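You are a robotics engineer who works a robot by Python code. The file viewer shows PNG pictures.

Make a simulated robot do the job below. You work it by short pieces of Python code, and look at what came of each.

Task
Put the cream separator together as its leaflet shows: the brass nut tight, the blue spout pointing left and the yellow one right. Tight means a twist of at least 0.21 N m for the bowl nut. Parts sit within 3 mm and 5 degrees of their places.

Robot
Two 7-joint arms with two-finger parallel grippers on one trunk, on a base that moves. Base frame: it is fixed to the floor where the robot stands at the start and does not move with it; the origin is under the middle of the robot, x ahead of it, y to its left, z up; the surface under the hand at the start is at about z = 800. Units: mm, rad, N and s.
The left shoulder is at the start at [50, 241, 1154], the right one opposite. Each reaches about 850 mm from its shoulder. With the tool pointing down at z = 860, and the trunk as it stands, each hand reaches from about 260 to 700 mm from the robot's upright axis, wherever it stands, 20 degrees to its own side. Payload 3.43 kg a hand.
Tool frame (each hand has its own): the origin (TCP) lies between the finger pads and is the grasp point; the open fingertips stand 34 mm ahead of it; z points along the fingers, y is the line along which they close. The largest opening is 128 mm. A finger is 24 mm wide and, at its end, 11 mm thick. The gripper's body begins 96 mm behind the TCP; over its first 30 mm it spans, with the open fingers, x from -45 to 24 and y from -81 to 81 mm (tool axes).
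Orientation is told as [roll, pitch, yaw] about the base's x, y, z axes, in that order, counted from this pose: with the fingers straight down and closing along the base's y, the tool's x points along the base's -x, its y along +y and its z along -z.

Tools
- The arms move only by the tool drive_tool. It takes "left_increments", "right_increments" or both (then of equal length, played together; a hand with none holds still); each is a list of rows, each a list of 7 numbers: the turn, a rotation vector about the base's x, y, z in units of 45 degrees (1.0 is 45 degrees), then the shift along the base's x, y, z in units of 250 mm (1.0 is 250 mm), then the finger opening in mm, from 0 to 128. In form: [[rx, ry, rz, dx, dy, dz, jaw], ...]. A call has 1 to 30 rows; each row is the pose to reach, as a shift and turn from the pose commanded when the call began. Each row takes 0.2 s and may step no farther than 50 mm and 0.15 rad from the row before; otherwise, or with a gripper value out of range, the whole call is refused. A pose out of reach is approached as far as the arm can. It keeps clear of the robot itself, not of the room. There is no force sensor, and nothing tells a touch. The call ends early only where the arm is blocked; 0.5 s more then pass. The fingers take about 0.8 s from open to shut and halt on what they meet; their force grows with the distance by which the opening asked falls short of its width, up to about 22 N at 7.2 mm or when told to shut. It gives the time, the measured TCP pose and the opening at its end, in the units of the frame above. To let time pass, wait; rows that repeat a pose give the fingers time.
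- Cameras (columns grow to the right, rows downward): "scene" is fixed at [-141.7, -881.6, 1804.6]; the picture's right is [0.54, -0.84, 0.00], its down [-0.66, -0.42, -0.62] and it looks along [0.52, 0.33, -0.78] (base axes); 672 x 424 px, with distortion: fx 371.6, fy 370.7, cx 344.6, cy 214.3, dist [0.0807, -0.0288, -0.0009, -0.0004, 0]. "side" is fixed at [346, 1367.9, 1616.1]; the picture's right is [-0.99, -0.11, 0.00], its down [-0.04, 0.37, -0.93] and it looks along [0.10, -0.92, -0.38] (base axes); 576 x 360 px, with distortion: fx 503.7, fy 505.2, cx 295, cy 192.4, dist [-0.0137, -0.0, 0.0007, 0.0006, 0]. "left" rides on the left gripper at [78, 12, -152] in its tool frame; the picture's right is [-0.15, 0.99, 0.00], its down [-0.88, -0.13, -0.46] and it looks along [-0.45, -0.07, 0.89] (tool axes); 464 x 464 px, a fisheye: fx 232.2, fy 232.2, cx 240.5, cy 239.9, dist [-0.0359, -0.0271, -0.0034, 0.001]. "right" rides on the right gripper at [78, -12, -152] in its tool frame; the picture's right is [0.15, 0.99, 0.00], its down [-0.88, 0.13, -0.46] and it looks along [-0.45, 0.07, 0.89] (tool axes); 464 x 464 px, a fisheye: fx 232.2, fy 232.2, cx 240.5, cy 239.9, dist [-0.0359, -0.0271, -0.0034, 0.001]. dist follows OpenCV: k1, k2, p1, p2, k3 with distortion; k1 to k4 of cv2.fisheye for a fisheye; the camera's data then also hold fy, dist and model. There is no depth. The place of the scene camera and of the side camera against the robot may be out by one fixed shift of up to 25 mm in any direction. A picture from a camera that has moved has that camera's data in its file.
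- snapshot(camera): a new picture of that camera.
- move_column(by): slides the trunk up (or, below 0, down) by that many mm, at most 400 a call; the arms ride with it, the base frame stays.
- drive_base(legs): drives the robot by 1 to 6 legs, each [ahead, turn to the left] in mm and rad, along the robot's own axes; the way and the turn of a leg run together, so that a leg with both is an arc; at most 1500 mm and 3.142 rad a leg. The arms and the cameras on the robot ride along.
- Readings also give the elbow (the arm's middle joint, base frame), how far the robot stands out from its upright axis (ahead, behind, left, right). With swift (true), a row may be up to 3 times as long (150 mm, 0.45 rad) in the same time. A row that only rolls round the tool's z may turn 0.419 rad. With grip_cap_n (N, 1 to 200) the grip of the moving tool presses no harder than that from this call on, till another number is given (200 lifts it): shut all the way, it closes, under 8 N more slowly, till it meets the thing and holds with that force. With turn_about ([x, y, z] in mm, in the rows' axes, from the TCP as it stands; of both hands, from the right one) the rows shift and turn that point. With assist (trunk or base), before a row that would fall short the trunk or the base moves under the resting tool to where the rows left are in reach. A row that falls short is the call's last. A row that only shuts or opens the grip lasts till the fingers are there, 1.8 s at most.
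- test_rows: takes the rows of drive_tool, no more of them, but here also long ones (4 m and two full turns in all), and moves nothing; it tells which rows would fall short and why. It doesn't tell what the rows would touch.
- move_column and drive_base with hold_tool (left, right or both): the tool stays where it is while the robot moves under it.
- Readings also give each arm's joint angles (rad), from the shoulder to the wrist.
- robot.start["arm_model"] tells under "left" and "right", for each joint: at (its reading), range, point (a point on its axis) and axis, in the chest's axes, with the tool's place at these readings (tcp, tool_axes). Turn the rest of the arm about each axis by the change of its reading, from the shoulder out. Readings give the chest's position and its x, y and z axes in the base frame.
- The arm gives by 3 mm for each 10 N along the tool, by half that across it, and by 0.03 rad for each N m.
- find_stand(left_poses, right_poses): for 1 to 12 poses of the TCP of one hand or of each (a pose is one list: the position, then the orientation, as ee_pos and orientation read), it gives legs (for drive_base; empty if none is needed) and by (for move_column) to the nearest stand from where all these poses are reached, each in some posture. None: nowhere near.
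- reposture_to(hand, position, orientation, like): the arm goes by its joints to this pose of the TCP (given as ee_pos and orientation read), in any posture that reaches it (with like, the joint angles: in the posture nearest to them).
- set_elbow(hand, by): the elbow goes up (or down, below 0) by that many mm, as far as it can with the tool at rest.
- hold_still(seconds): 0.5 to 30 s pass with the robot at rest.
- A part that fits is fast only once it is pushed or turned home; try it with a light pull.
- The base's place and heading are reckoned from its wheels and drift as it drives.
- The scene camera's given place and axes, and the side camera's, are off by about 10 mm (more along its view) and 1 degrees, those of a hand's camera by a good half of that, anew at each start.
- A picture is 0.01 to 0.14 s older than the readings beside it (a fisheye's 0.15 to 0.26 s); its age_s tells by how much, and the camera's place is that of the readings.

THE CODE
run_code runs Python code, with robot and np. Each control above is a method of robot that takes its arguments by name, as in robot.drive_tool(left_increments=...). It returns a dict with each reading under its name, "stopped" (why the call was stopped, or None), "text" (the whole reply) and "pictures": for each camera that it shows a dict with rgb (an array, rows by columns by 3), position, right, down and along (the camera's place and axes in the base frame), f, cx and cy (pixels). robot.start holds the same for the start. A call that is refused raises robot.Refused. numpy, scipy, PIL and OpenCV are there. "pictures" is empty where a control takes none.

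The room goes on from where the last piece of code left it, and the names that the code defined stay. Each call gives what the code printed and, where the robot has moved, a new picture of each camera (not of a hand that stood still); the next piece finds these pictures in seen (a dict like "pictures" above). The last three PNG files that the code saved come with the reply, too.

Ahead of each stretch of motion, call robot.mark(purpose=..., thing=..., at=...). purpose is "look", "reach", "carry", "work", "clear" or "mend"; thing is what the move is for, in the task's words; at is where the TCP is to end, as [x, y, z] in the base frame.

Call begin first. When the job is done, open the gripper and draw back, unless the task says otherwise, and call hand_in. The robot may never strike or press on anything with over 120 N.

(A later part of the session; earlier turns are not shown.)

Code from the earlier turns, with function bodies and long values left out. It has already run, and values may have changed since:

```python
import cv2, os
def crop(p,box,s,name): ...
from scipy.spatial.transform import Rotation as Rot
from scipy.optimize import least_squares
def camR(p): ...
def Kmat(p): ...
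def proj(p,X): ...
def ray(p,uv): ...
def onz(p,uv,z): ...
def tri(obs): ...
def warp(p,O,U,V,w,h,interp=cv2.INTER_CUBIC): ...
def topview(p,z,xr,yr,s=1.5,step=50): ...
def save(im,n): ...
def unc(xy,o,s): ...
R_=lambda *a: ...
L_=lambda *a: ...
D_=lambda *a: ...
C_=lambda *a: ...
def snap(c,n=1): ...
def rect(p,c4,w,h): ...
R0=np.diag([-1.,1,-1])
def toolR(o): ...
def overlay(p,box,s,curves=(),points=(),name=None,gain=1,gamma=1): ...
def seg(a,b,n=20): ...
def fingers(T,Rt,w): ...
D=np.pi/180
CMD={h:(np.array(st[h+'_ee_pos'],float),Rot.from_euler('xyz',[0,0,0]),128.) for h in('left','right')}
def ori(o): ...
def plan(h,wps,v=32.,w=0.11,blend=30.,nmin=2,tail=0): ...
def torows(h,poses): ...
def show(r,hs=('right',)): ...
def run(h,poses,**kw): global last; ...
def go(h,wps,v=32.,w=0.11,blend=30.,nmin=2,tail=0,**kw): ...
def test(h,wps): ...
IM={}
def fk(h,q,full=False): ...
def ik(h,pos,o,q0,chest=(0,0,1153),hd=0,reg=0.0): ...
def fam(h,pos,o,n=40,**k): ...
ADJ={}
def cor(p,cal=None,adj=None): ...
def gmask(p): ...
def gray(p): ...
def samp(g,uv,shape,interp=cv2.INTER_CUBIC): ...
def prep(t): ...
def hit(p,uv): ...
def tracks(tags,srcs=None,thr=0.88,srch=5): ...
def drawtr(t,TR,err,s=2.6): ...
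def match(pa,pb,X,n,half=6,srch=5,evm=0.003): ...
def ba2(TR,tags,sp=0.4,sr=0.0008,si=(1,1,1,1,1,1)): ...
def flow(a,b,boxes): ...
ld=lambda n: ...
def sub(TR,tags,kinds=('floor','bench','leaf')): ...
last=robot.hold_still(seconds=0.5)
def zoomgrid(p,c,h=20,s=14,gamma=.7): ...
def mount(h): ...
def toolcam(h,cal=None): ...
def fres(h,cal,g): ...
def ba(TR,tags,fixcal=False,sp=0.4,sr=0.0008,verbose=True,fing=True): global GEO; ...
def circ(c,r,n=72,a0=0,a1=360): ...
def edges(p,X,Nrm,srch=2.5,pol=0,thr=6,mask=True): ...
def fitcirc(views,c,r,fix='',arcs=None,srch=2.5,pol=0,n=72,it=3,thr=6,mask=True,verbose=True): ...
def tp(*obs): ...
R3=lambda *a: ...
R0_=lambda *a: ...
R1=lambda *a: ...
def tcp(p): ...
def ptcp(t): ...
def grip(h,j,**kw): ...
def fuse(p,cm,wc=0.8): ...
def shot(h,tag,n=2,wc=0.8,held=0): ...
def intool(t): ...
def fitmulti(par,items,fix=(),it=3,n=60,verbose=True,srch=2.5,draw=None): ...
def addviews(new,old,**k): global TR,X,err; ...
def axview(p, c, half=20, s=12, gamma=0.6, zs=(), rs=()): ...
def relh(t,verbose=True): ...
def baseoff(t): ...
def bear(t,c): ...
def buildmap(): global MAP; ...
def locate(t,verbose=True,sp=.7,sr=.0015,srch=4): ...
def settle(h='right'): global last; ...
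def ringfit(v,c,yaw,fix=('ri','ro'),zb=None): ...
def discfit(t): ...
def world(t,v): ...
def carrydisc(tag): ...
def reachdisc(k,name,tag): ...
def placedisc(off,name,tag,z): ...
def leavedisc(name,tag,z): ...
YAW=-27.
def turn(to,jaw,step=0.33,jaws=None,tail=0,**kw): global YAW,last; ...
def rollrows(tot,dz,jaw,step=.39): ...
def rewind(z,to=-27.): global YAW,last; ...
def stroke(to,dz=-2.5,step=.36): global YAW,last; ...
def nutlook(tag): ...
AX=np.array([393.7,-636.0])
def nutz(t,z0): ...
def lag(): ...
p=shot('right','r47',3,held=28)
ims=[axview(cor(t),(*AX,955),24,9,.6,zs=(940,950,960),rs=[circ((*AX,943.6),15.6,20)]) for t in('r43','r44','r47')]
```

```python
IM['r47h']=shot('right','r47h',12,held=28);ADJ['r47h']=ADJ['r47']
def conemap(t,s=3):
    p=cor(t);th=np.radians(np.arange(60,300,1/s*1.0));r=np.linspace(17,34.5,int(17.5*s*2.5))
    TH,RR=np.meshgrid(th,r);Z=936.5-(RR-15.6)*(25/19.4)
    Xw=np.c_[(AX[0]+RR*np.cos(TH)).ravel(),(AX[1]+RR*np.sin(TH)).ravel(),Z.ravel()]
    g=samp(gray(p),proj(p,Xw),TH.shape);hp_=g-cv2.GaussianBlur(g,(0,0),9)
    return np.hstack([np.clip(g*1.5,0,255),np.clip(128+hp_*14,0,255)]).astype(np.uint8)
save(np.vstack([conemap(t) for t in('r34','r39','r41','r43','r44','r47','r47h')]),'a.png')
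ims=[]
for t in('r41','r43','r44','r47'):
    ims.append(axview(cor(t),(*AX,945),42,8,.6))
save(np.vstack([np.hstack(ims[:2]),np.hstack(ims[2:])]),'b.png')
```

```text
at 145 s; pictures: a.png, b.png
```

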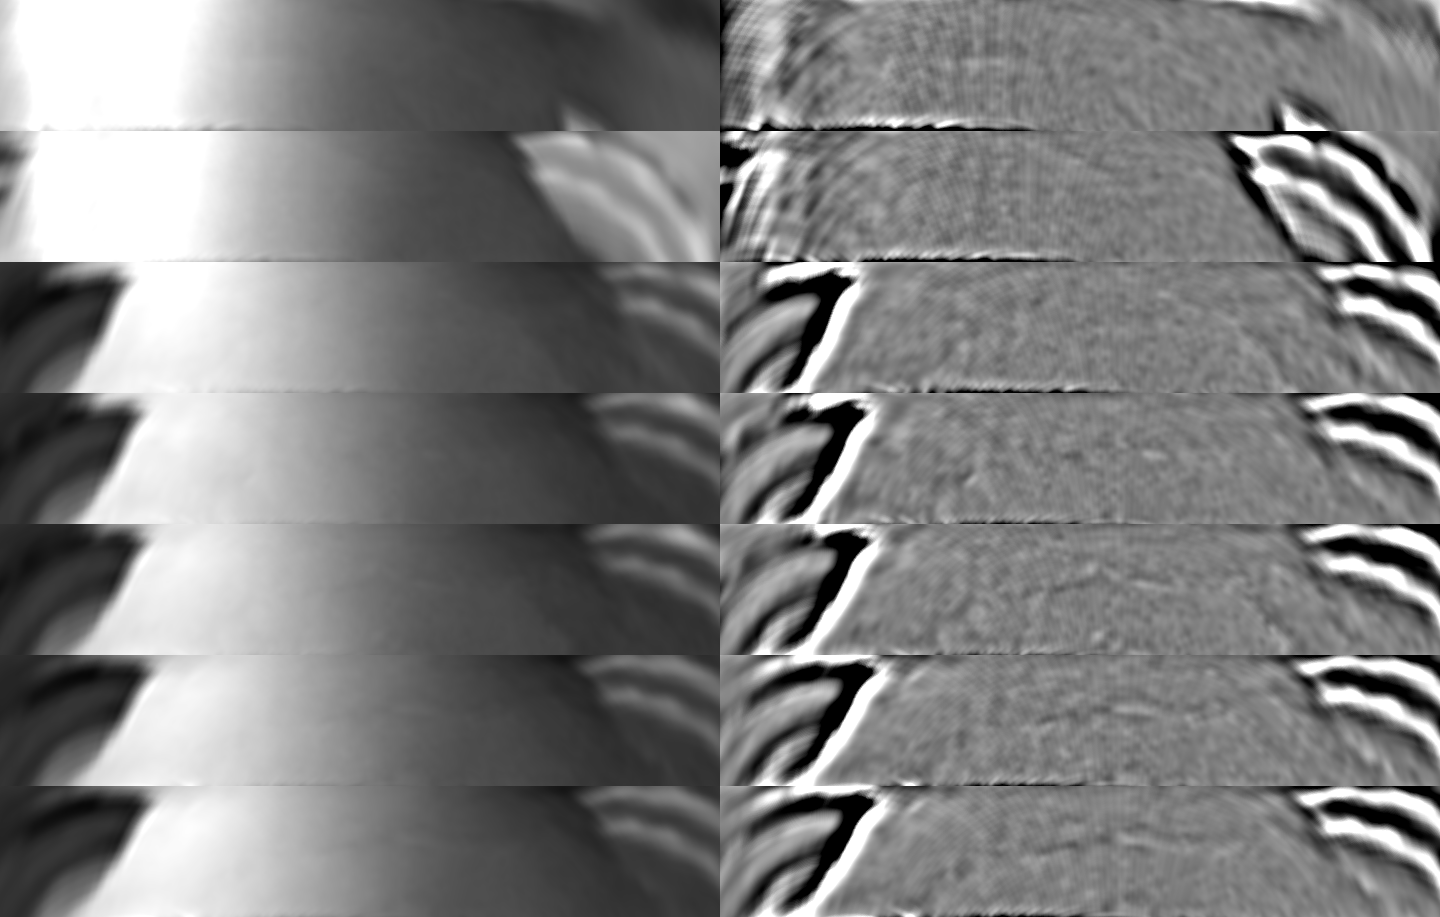

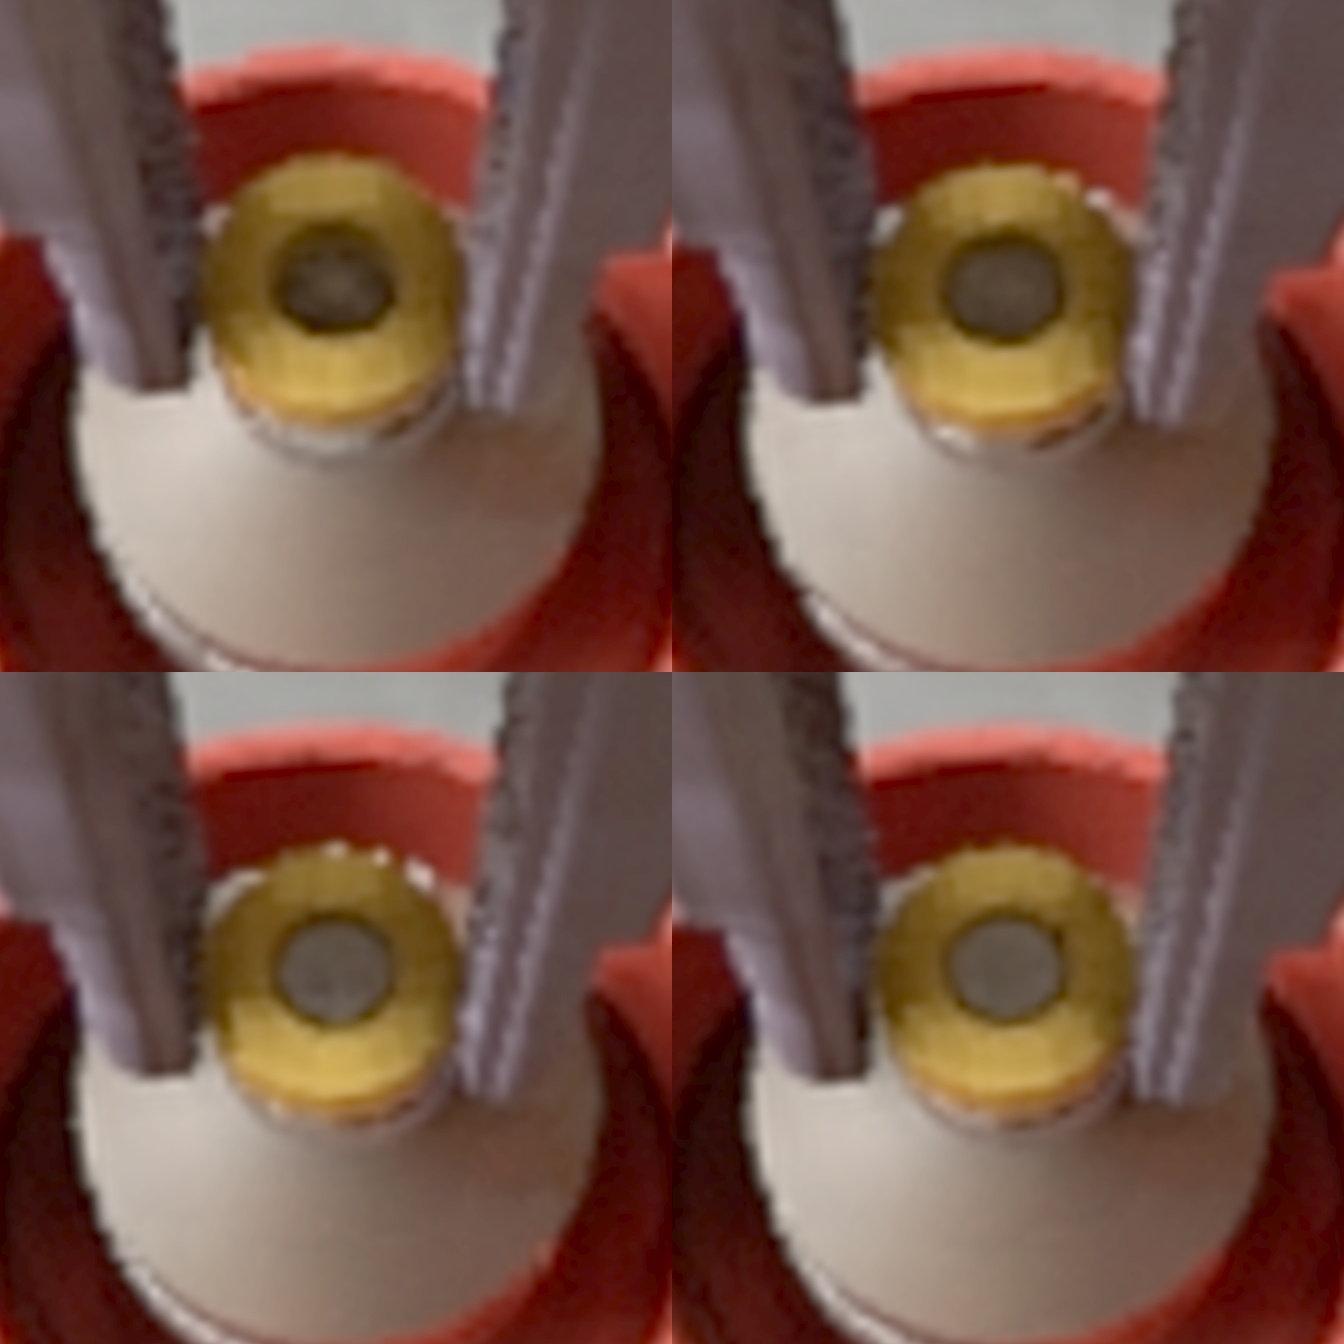

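```python
def vyaw(t): return Rot.from_matrix(tcp(t)[1]@R0).as_euler('xyz')[2]/D
def relrot(a,b):
    # image rotation between two near-identical views, from dense matches off the gripper
    pa,pb=IM[a],IM[b];m=cv2.erode(pa['_m'],np.ones((15,15),np.uint8));cv2.circle(m,(235,215),75,0,-1);m[300:]=0
    ga,gb=pa['_g'].astype(np.uint8),pb['_g'].astype(np.uint8)
    f=cv2.goodFeaturesToTrack(ga,300,.01,6,mask=m);g,s,_=cv2.calcOpticalFlowPyrLK(ga,gb,f,None,winSize=(15,15));f=f[s[:,0]>0,0];g=g[s[:,0]>0,0]
    q=cor(a);d=ray(q,f);Xs=np.array([(hit(q,u)[0] if hit(q,u)[0] is not None else q['position']+dd*900) for u,dd in zip(f,d)])
    def res(x):
        qq=dict(q);Rr=Rot.from_rotvec(x[:3]).as_matrix();qq['right'],qq['down'],qq['along']=camR(q)@Rr.T;qq['position']=q['position']+x[3:];return (proj(qq,Xs)-g).ravel()
    s=least_squares(res,np.zeros(6),loss='cauchy',f_scale=.2,x_scale=[.002]*3+[1]*3);return s.x[:3]/D,s.x[3:]
y0=YAW
for k,dy in enumerate((1.0,2.0,3.5)):
    turn(y0-dy,0,tail=2)
    shot('right','r48_%d'%k,3,held=28);print('asked',dy,'lag read',round(lag(),2),'seen',relrot('r47h','r48_%d'%k))
```

```text
right [394.0, -636.3, 980.0] [ 0.06 -0.06  2.06] w 31.3 cmd [ 393.8 -635.6  980. ] q [1.232, 1.417, -0.986, 1.199, -1.709, 1.784, 2.859]
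t 146.1 stopped None base [0.7, -0.1, -0.003] chest [-0.7, 0.5, 1166.7]
asked 1.0 lag read 0.06 seen (array([ 0.141,  0.074, -0.749]), array([ 0.239,  0.474, -0.02 ]))
right [394.1, -636.3, 980.0] [ 0.23 -0.11  1.43] w 31.3 cmd [ 393.8 -635.6  980. ] q [1.232, 1.419, -0.986, 1.201, -1.709, 1.784, 2.869]
t 147.0 stopped None base [0.7, -0.1, -0.003] chest [-0.6, 0.3, 1166.7]
asked 2.0 lag read 0.43 seen (array([ 0.278,  0.083, -1.657]), array([0.347, 1.177, 0.085]))
right [394.2, -636.2, 980.0] [ 0.11 -0.11 -0.11] w 31.2 cmd [ 393.8 -635.6  980. ] q [1.23, 1.419, -0.984, 1.203, -1.709, 1.784, 2.899]
t 147.9 stopped None base [0.7, -0.1, -0.003] chest [-0.6, 0.3, 1166.7]
asked 3.5 lag read 0.39 seen (array([ 0.236,  0.04 , -3.017]), array([0.067, 3.376, 0.047]))
at 148 s; pictures: scene, right, side
```

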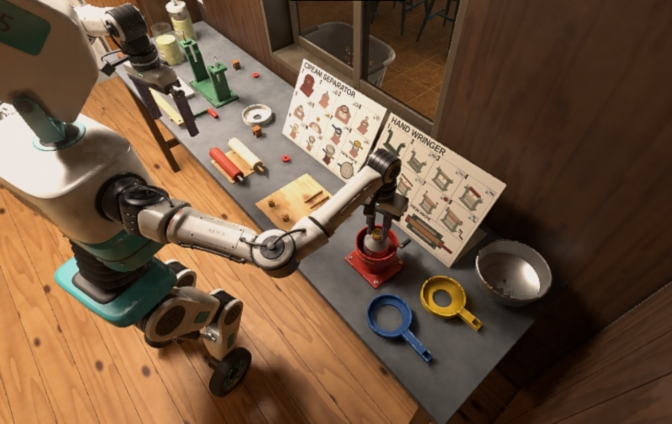

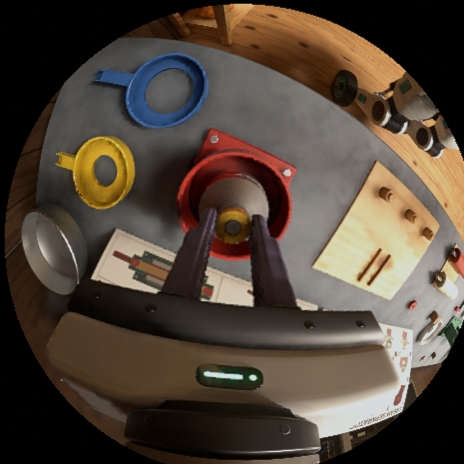

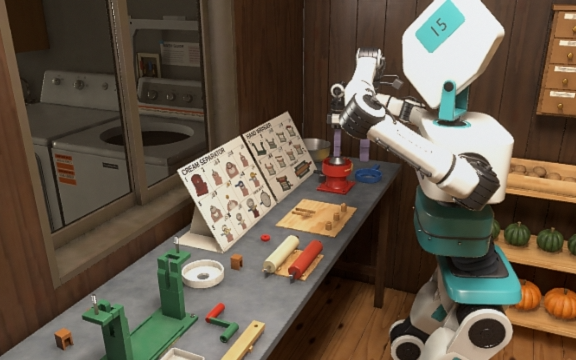

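```python
for k,dy in ((3,5.5),(4,7.5)):
    turn(y0-dy,0,tail=2)
    shot('right','r48_%d'%k,3,held=28);print('asked',dy,'lag read',round(lag(),2),'seen',relrot('r47h','r48_%d'%k))
locate('r48_4')
ims=[axview(cor(t),(*AX,955),24,12,.6) for t in('r47h','r48_4')];save(np.hstack(ims),'a.png')
```

```text
right [394.3, -636.1, 980.0] [-0.06 -0.29 -2.01] w 31.2 cmd [ 393.8 -635.6  980. ] q [1.229, 1.419, -0.984, 1.204, -1.709, 1.782, 2.934]
t 148.8 stopped None base [0.7, -0.1, -0.003] chest [-0.6, 0.3, 1166.7]
asked 5.5 lag read 0.49 seen (array([ 0.202,  0.037, -4.772]), array([0.184, 6.107, 0.045]))
right [394.2, -636.1, 980.0] [-0.06 -0.17 -3.67] w 31.2 cmd [ 393.8 -635.6  980. ] q [1.227, 1.422, -0.983, 1.21, -1.709, 1.78, 2.964]
t 149.7 stopped None base [0.7, -0.1, -0.003] chest [-0.6, 0.2, 1166.7]
asked 7.5 lag read 0.83 seen (array([ 0.133, -0.049, -6.69 ]), array([ 0.11 ,  8.827, -0.166]))
r48_4 n 68 adj [-0.    -0.101  0.2   -0.507 -0.092  0.229] mad 0.07 tcp from camera [ 393.747 -635.887  979.535] [-0.062 -0.17  -3.694]
at 150 s; pictures: scene, right, side, a.png
```

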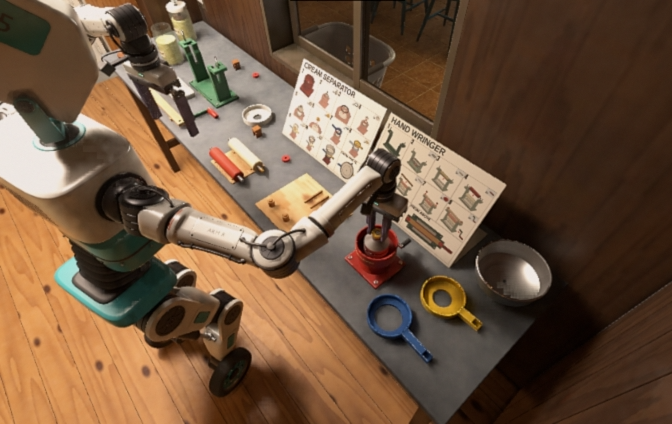

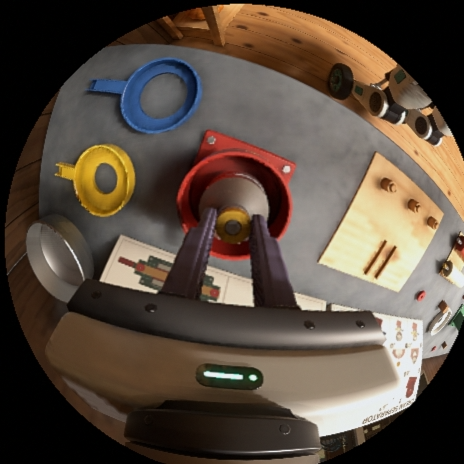

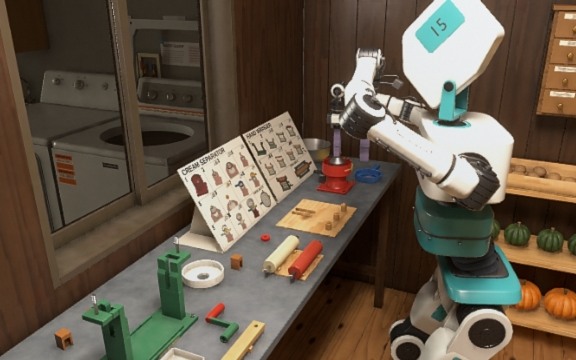

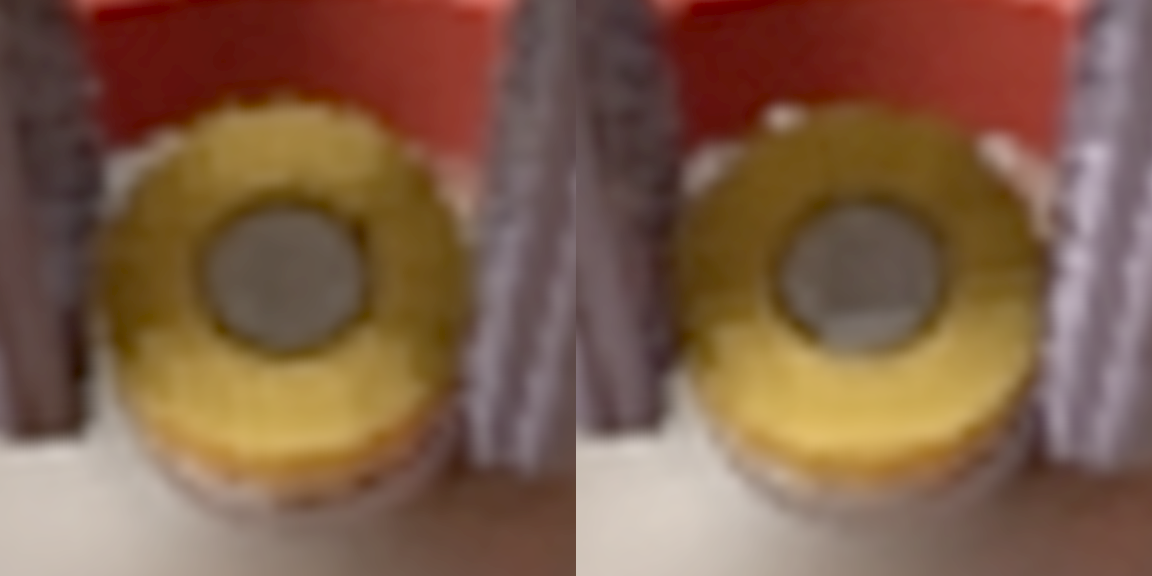

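```python
bc=(276,-762);yc=(414,-850)
save(np.vstack([np.hstack([axview(cor(t),(*bc,812),80,3.6,.65,zs=(800,810,820,830)) for t in ts]) for ts in(('r47h','r35','r19'),('r45','r46','r10'))]),'a.png')
save(np.vstack([np.hstack([axview(cor(t),(*yc,812),80,3.6,.65,zs=(800,810,820,830)) for t in ts]) for ts in(('r47h','r35','r0'),('r45','r46','r10'))]),'b.png')
save(np.hstack([topview(cor(t),822,(170,520),(-1000,-680),2.2,50) for t in('r47h','r45')]),'c.png')
```

```text
at 150 s; pictures: a.png, b.png, c.png
```

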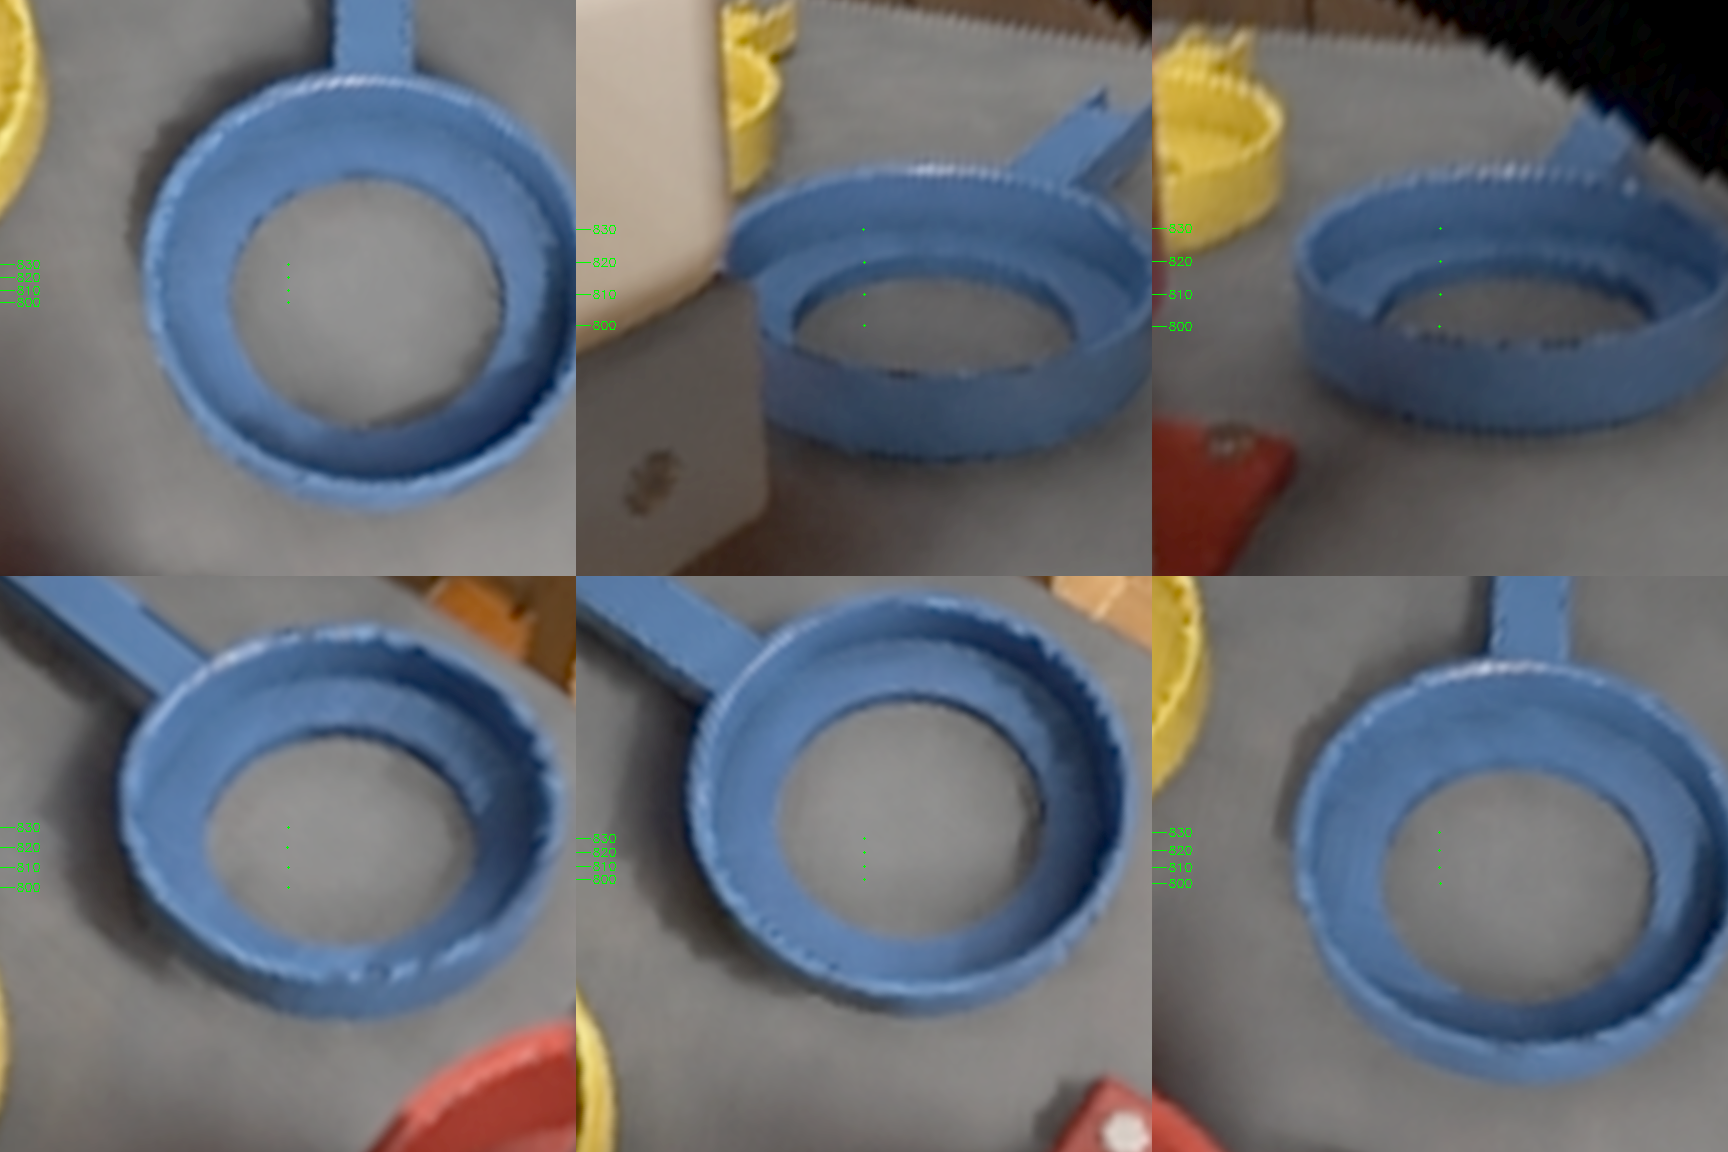

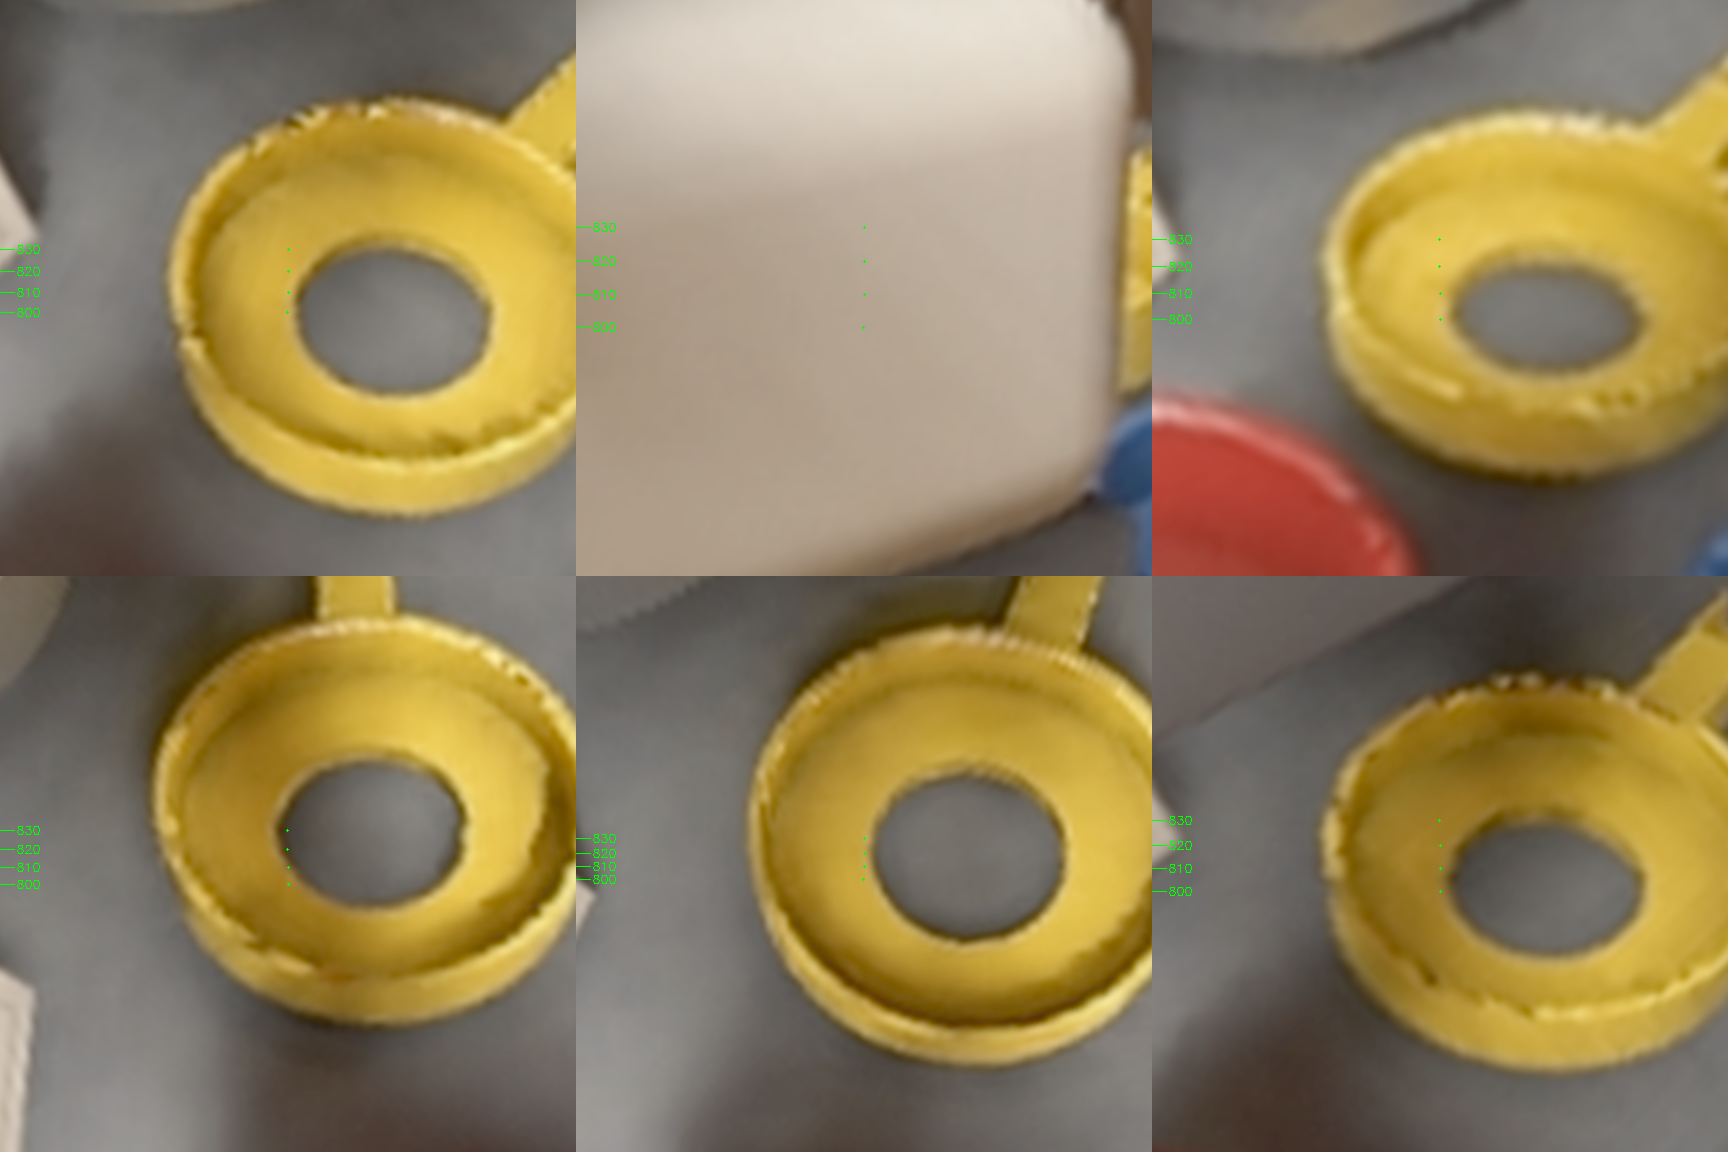

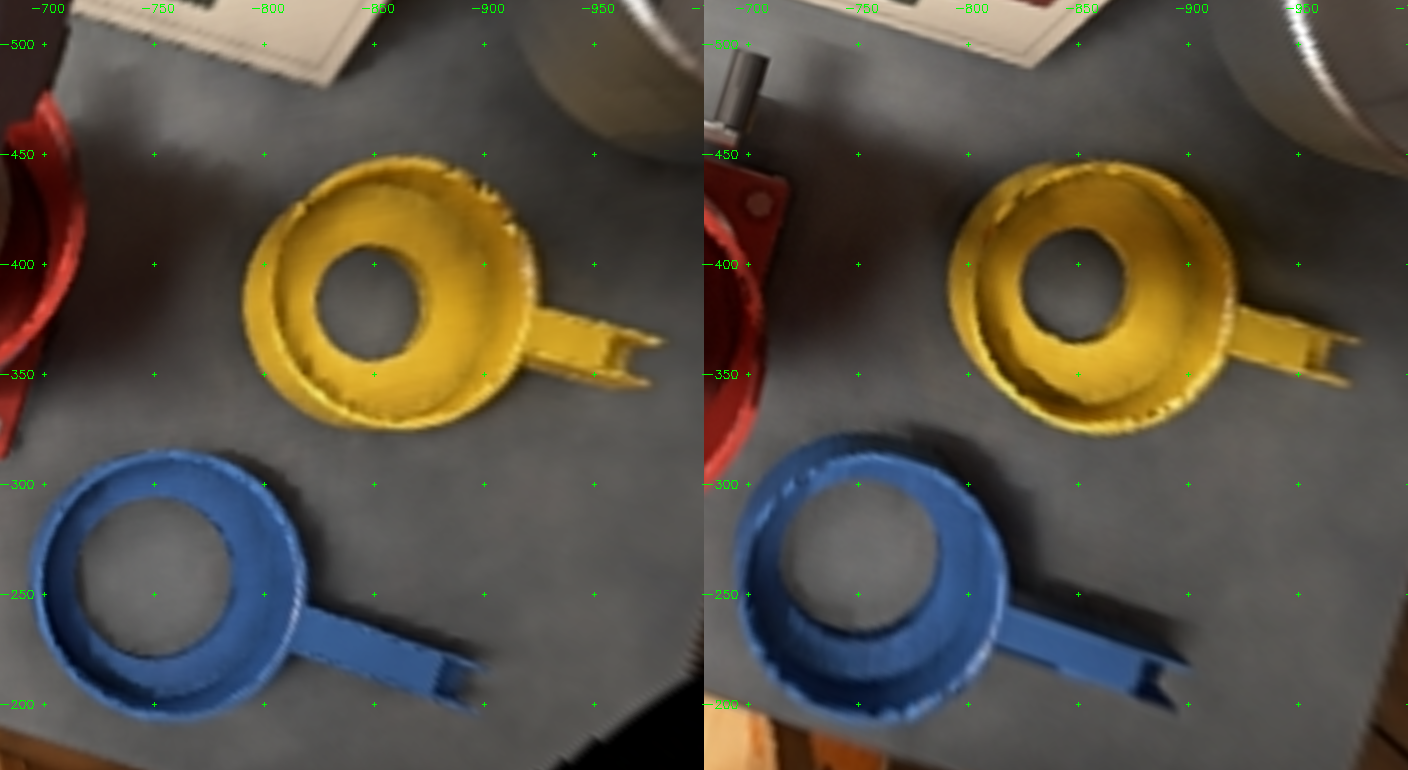

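```python
def ringitems(vs,c):
    it=[]
    for t in vs:
        b=bear(t,c)
        it+=[(t,'zb','ro',(b-45,b+45),0),(t,'zt','ro',(b+100,b+260),0),(t,'zf','rh',(b-60,b+60),0),(t,'zg','rh',(b+120,b+240),0)]
    return it
vs=['r47h','r10','r45','r46','r6','r7','r0','r1','r35','r19']
bp=fitmulti(dict(x=254,y=-756,zt=823,zb=801,ro=61.5,zf=805,zg=801,rh=38),ringitems(vs[:8],(254,-756))+[(t,'zb','ro',(bear(t,(254,-756))-40,bear(t,(254,-756))+40),0) for t in('r35','r19')]+[(t,'zt','ro',(bear(t,(254,-756))+130,bear(t,(254,-756))+230),0) for t in('r35','r19')],verbose=False,it=4);print({k:round(float(v),1) for k,v in bp.items()})
yp=fitmulti(dict(x=386,y=-862,zt=823,zb=801,ro=61.5,zf=805,zg=801,rh=27),ringitems(vs[:8],(386,-862)),verbose=False,it=4);print({k:round(float(v),1) for k,v in yp.items()})
def cc(q): return [circ((q['x'],q['y'],q[z]),q[r],50) for z,r in(('zt','ro'),('zb','ro'),('zf','rh'))]
save(np.vstack([np.hstack([axview(cor(t),(q['x'],q['y'],812),75,3.8,.65,zs=(800,810,820,830),rs=cc(q)) for t in ts]) for q,ts in((bp,('r47h','r35','r45')),(yp,('r47h','r19','r45')))]),'a.png')
def bview(p,z,c,ang,hw,hh,s):
    u=np.array([np.cos(ang*D),np.sin(ang*D),0]);v=np.array([-u[1],u[0],0]);O=np.array([c[0],c[1],z])-hw[0]*u+hh*v
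    im=warp(p,O,u/s,-v/s,int((hw[0]+hw[1])*s),int(2*hh*s)).copy();im=(255*(im/255.)**.7).astype(np.uint8)
    for a in range(-int(hw[0])//10*10,int(hw[1]),10):
        for b in range(-int(hh)//10*10,int(hh),10): cv2.circle(im,(int((a+hw[0])*s),int((hh-b)*s)),2 if b==0 and a%50==0 else 1,(0,255,0) if b==0 else (0,140,0),-1)
    return im
save(np.vstack([np.hstack([bview(cor(t),820,(q['x'],q['y']),-107,(-40,165),35,5) for t in ts]) for q in(bp,yp) for ts in(('r47h','r45'),('r46','r10'))]),'b.png')
save(np.hstack([bview(cor(t),811,(393.1,-635.4),-107,(85,85),85,3.4) for t in('r47h','r45','r29')]),'c.png')
```

```text
{'x': 255.0, 'y': -756.0, 'zt': 823.7, 'zb': 805.6, 'ro': 60.5, 'zf': 806.4, 'zg': 800.3, 'rh': 38.6}
{'x': 385.4, 'y': -858.0, 'zt': 828.8, 'zb': 806.4, 'ro': 60.3, 'zf': 808.8, 'zg': 808.7, 'rh': 27.5}
at 150 s; pictures: a.png, b.png, c.png
```

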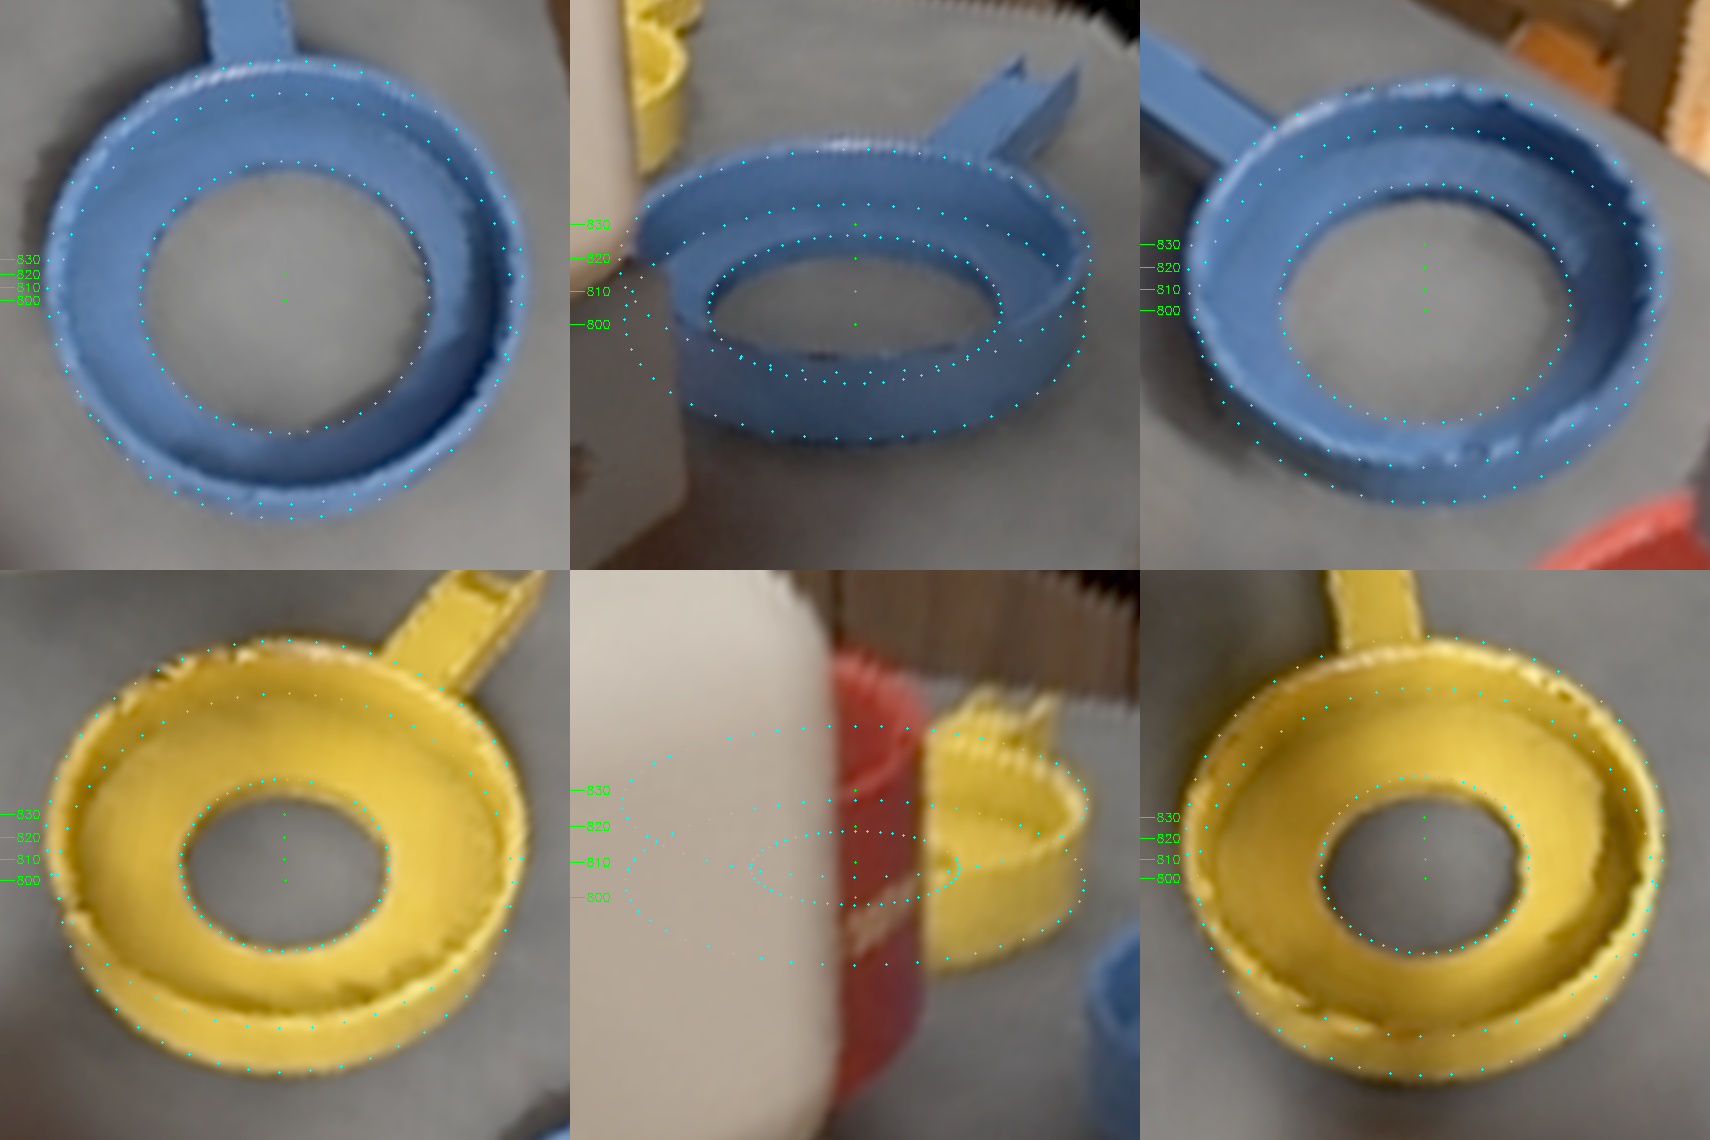

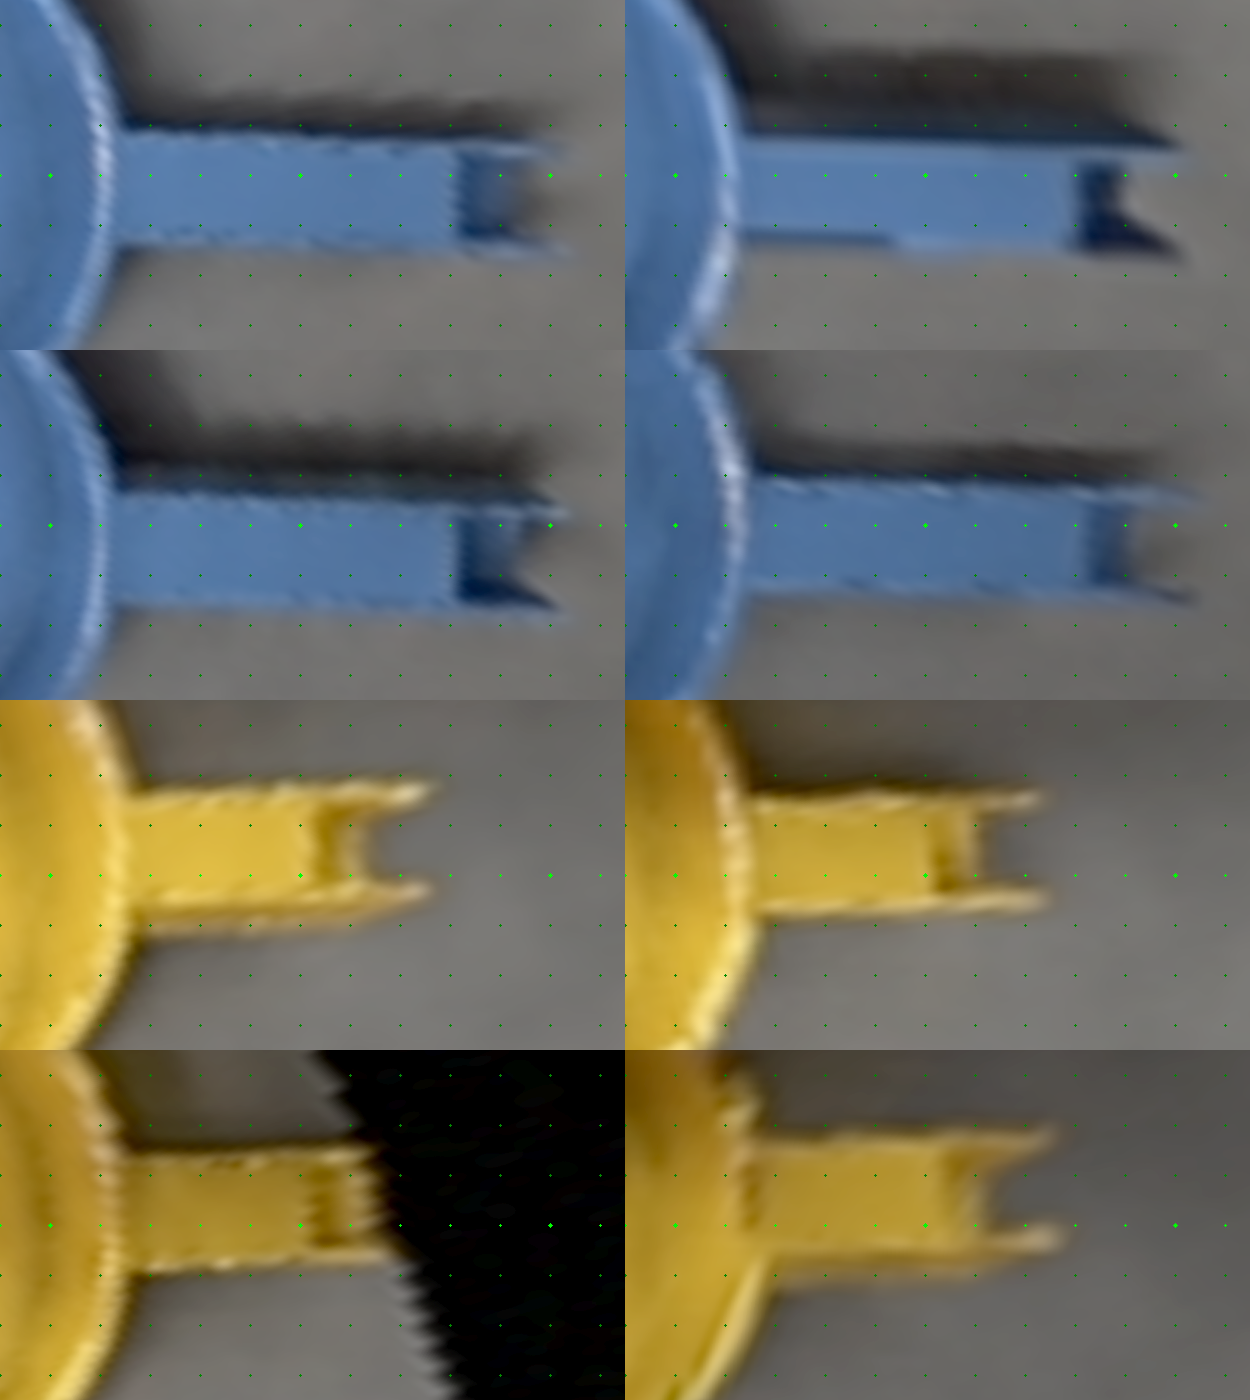

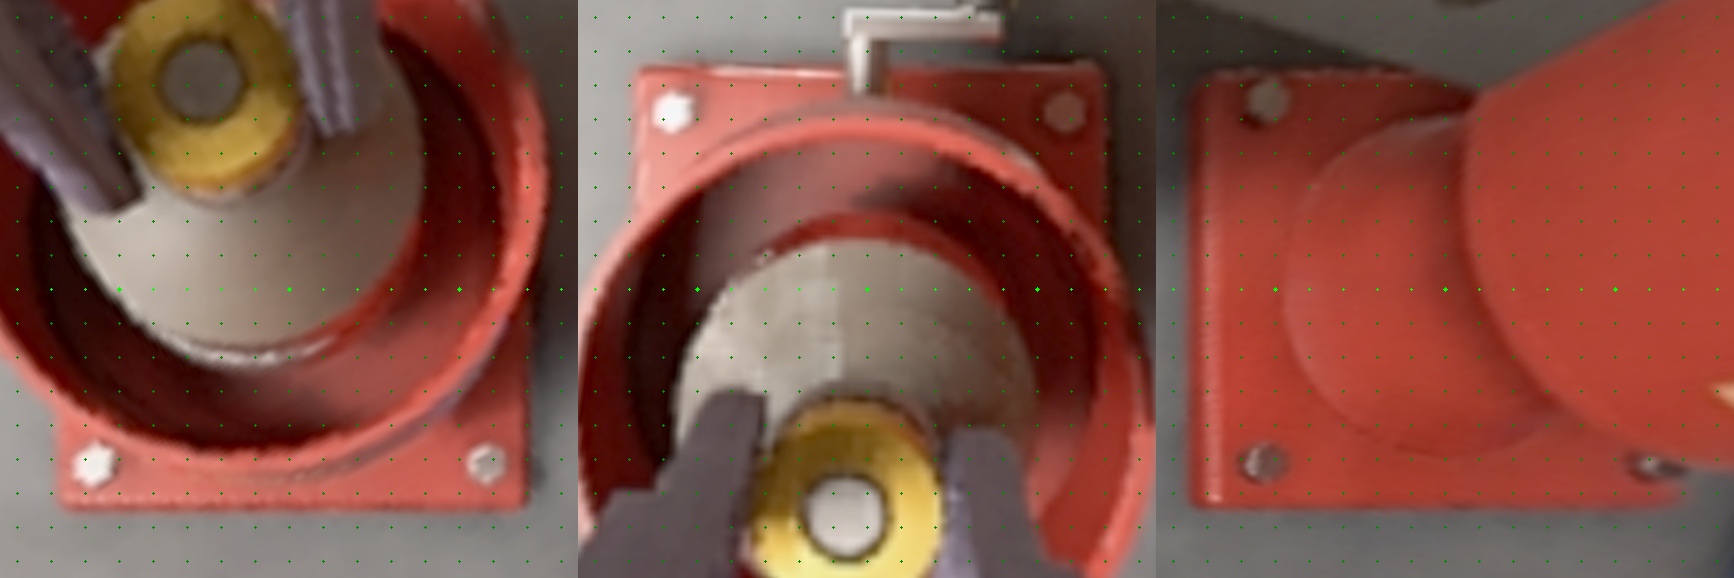

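```python
bx,by=255.0,-756.0
p0,r0,_=CMD['right']
print(robot.test_rows(right_increments=torows('right',[(np.array(a,float),ori(b),128) for a,b in(((393,-636,1005),-355),((bx,by,900),-288.8),((bx,by,841),-288.8),((bx,by,1010),-250),((393,-635,1010),-180),((393,-635,1010),-107),((393,-635,950),-107))]))['text'])
robot.mark(purpose='clear',thing='brass nut',at=[393.8,-635.6,1005])
grip('right',55)
robot.mark(purpose='reach',thing='blue spout',at=[bx,by,841.5])
go('right',[((393,-636,1012),-362,85),((290,-728,985),-310,128),((bx,by,915),-288.8,128),((bx,by,868),-288.8,128)],blend=16,w=.125);settle()
p=shot('right','r49',3);locate('r49')
def nomask(t): return {k:v for k,v in prep(t).items() if k!='_m'}
y=-288.8
f=fitmulti(dict(bp),[('r49','zt','ro',(y-60,y+60),0),('r49','zt','ro',(y+110,y+150),0),('r49','zt','ro',(y+210,y+250),0),('r49','zf','rh',(y+110,y+250),0),('r49','zg','rh',(y-60,y+60),0)],fix=('zt','zb','zf','zg','rh'))
overlay(cor('r49'),(120,100,350,310),5,cc(f),name='a.png',gamma=.7)
```

```text
right hand would fall short: row 5, 6, 7 (row 5: joint 2, 7 at its end (1 is at the shoulder); short by 76.0 mm and 2.094 rad; another posture of the arm reaches the last pose; with assist the robot looks for a place from which the rows are in reach)
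right [394.3, -636.2, 980.5] [-0.06 -0.29 -4.76] w 55.2 cmd [ 393.8 -635.6  980. ] q [1.229, 1.422, -0.981, 1.21, -1.709, 1.78, 2.981]
t 150.5 stopped None base [0.7, -0.1, -0.003] chest [-0.6, 0.3, 1166.7]
right [256.5, -755.0, 869.6] [ 0.17 -0.17 71.05] w 125.4 cmd [ 255. -756.  868.] q [0.993, 1.658, -1.316, 0.972, -1.346, 1.339, 1.197]
t 154.0 stopped None base [0.7, -0.1, -0.003] chest [0.9, -0.2, 1162.2]
right [256.5, -755.0, 869.7] [ 0.17 -0.17 71.05] w 125.4 cmd [ 255. -756.  868.] q [0.993, 1.658, -1.314, 0.972, -1.347, 1.339, 1.197]
t 154.5 stopped None base [0.7, -0.1, -0.003] chest [0.9, -0.3, 1162.2]
r49 n 17 adj [-0.014 -0.266 -0.143  0.838 -0.55  -0.862] mad 0.08 tcp from camera [ 254.571 -756.581  869.191] [ 0.413 -0.007 71.016]
{'x': 253.81, 'y': -754.33, 'zt': 823.67, 'zb': 805.64, 'ro': 60.45, 'zf': 806.43, 'zg': 800.26, 'rh': 38.6} [(37, 0.25), (13, -0.16), (13, -0.32), (46, -0.12), (36, -0.38)] mad 0.28
at 154 s; pictures: scene, right, side, a.png
```

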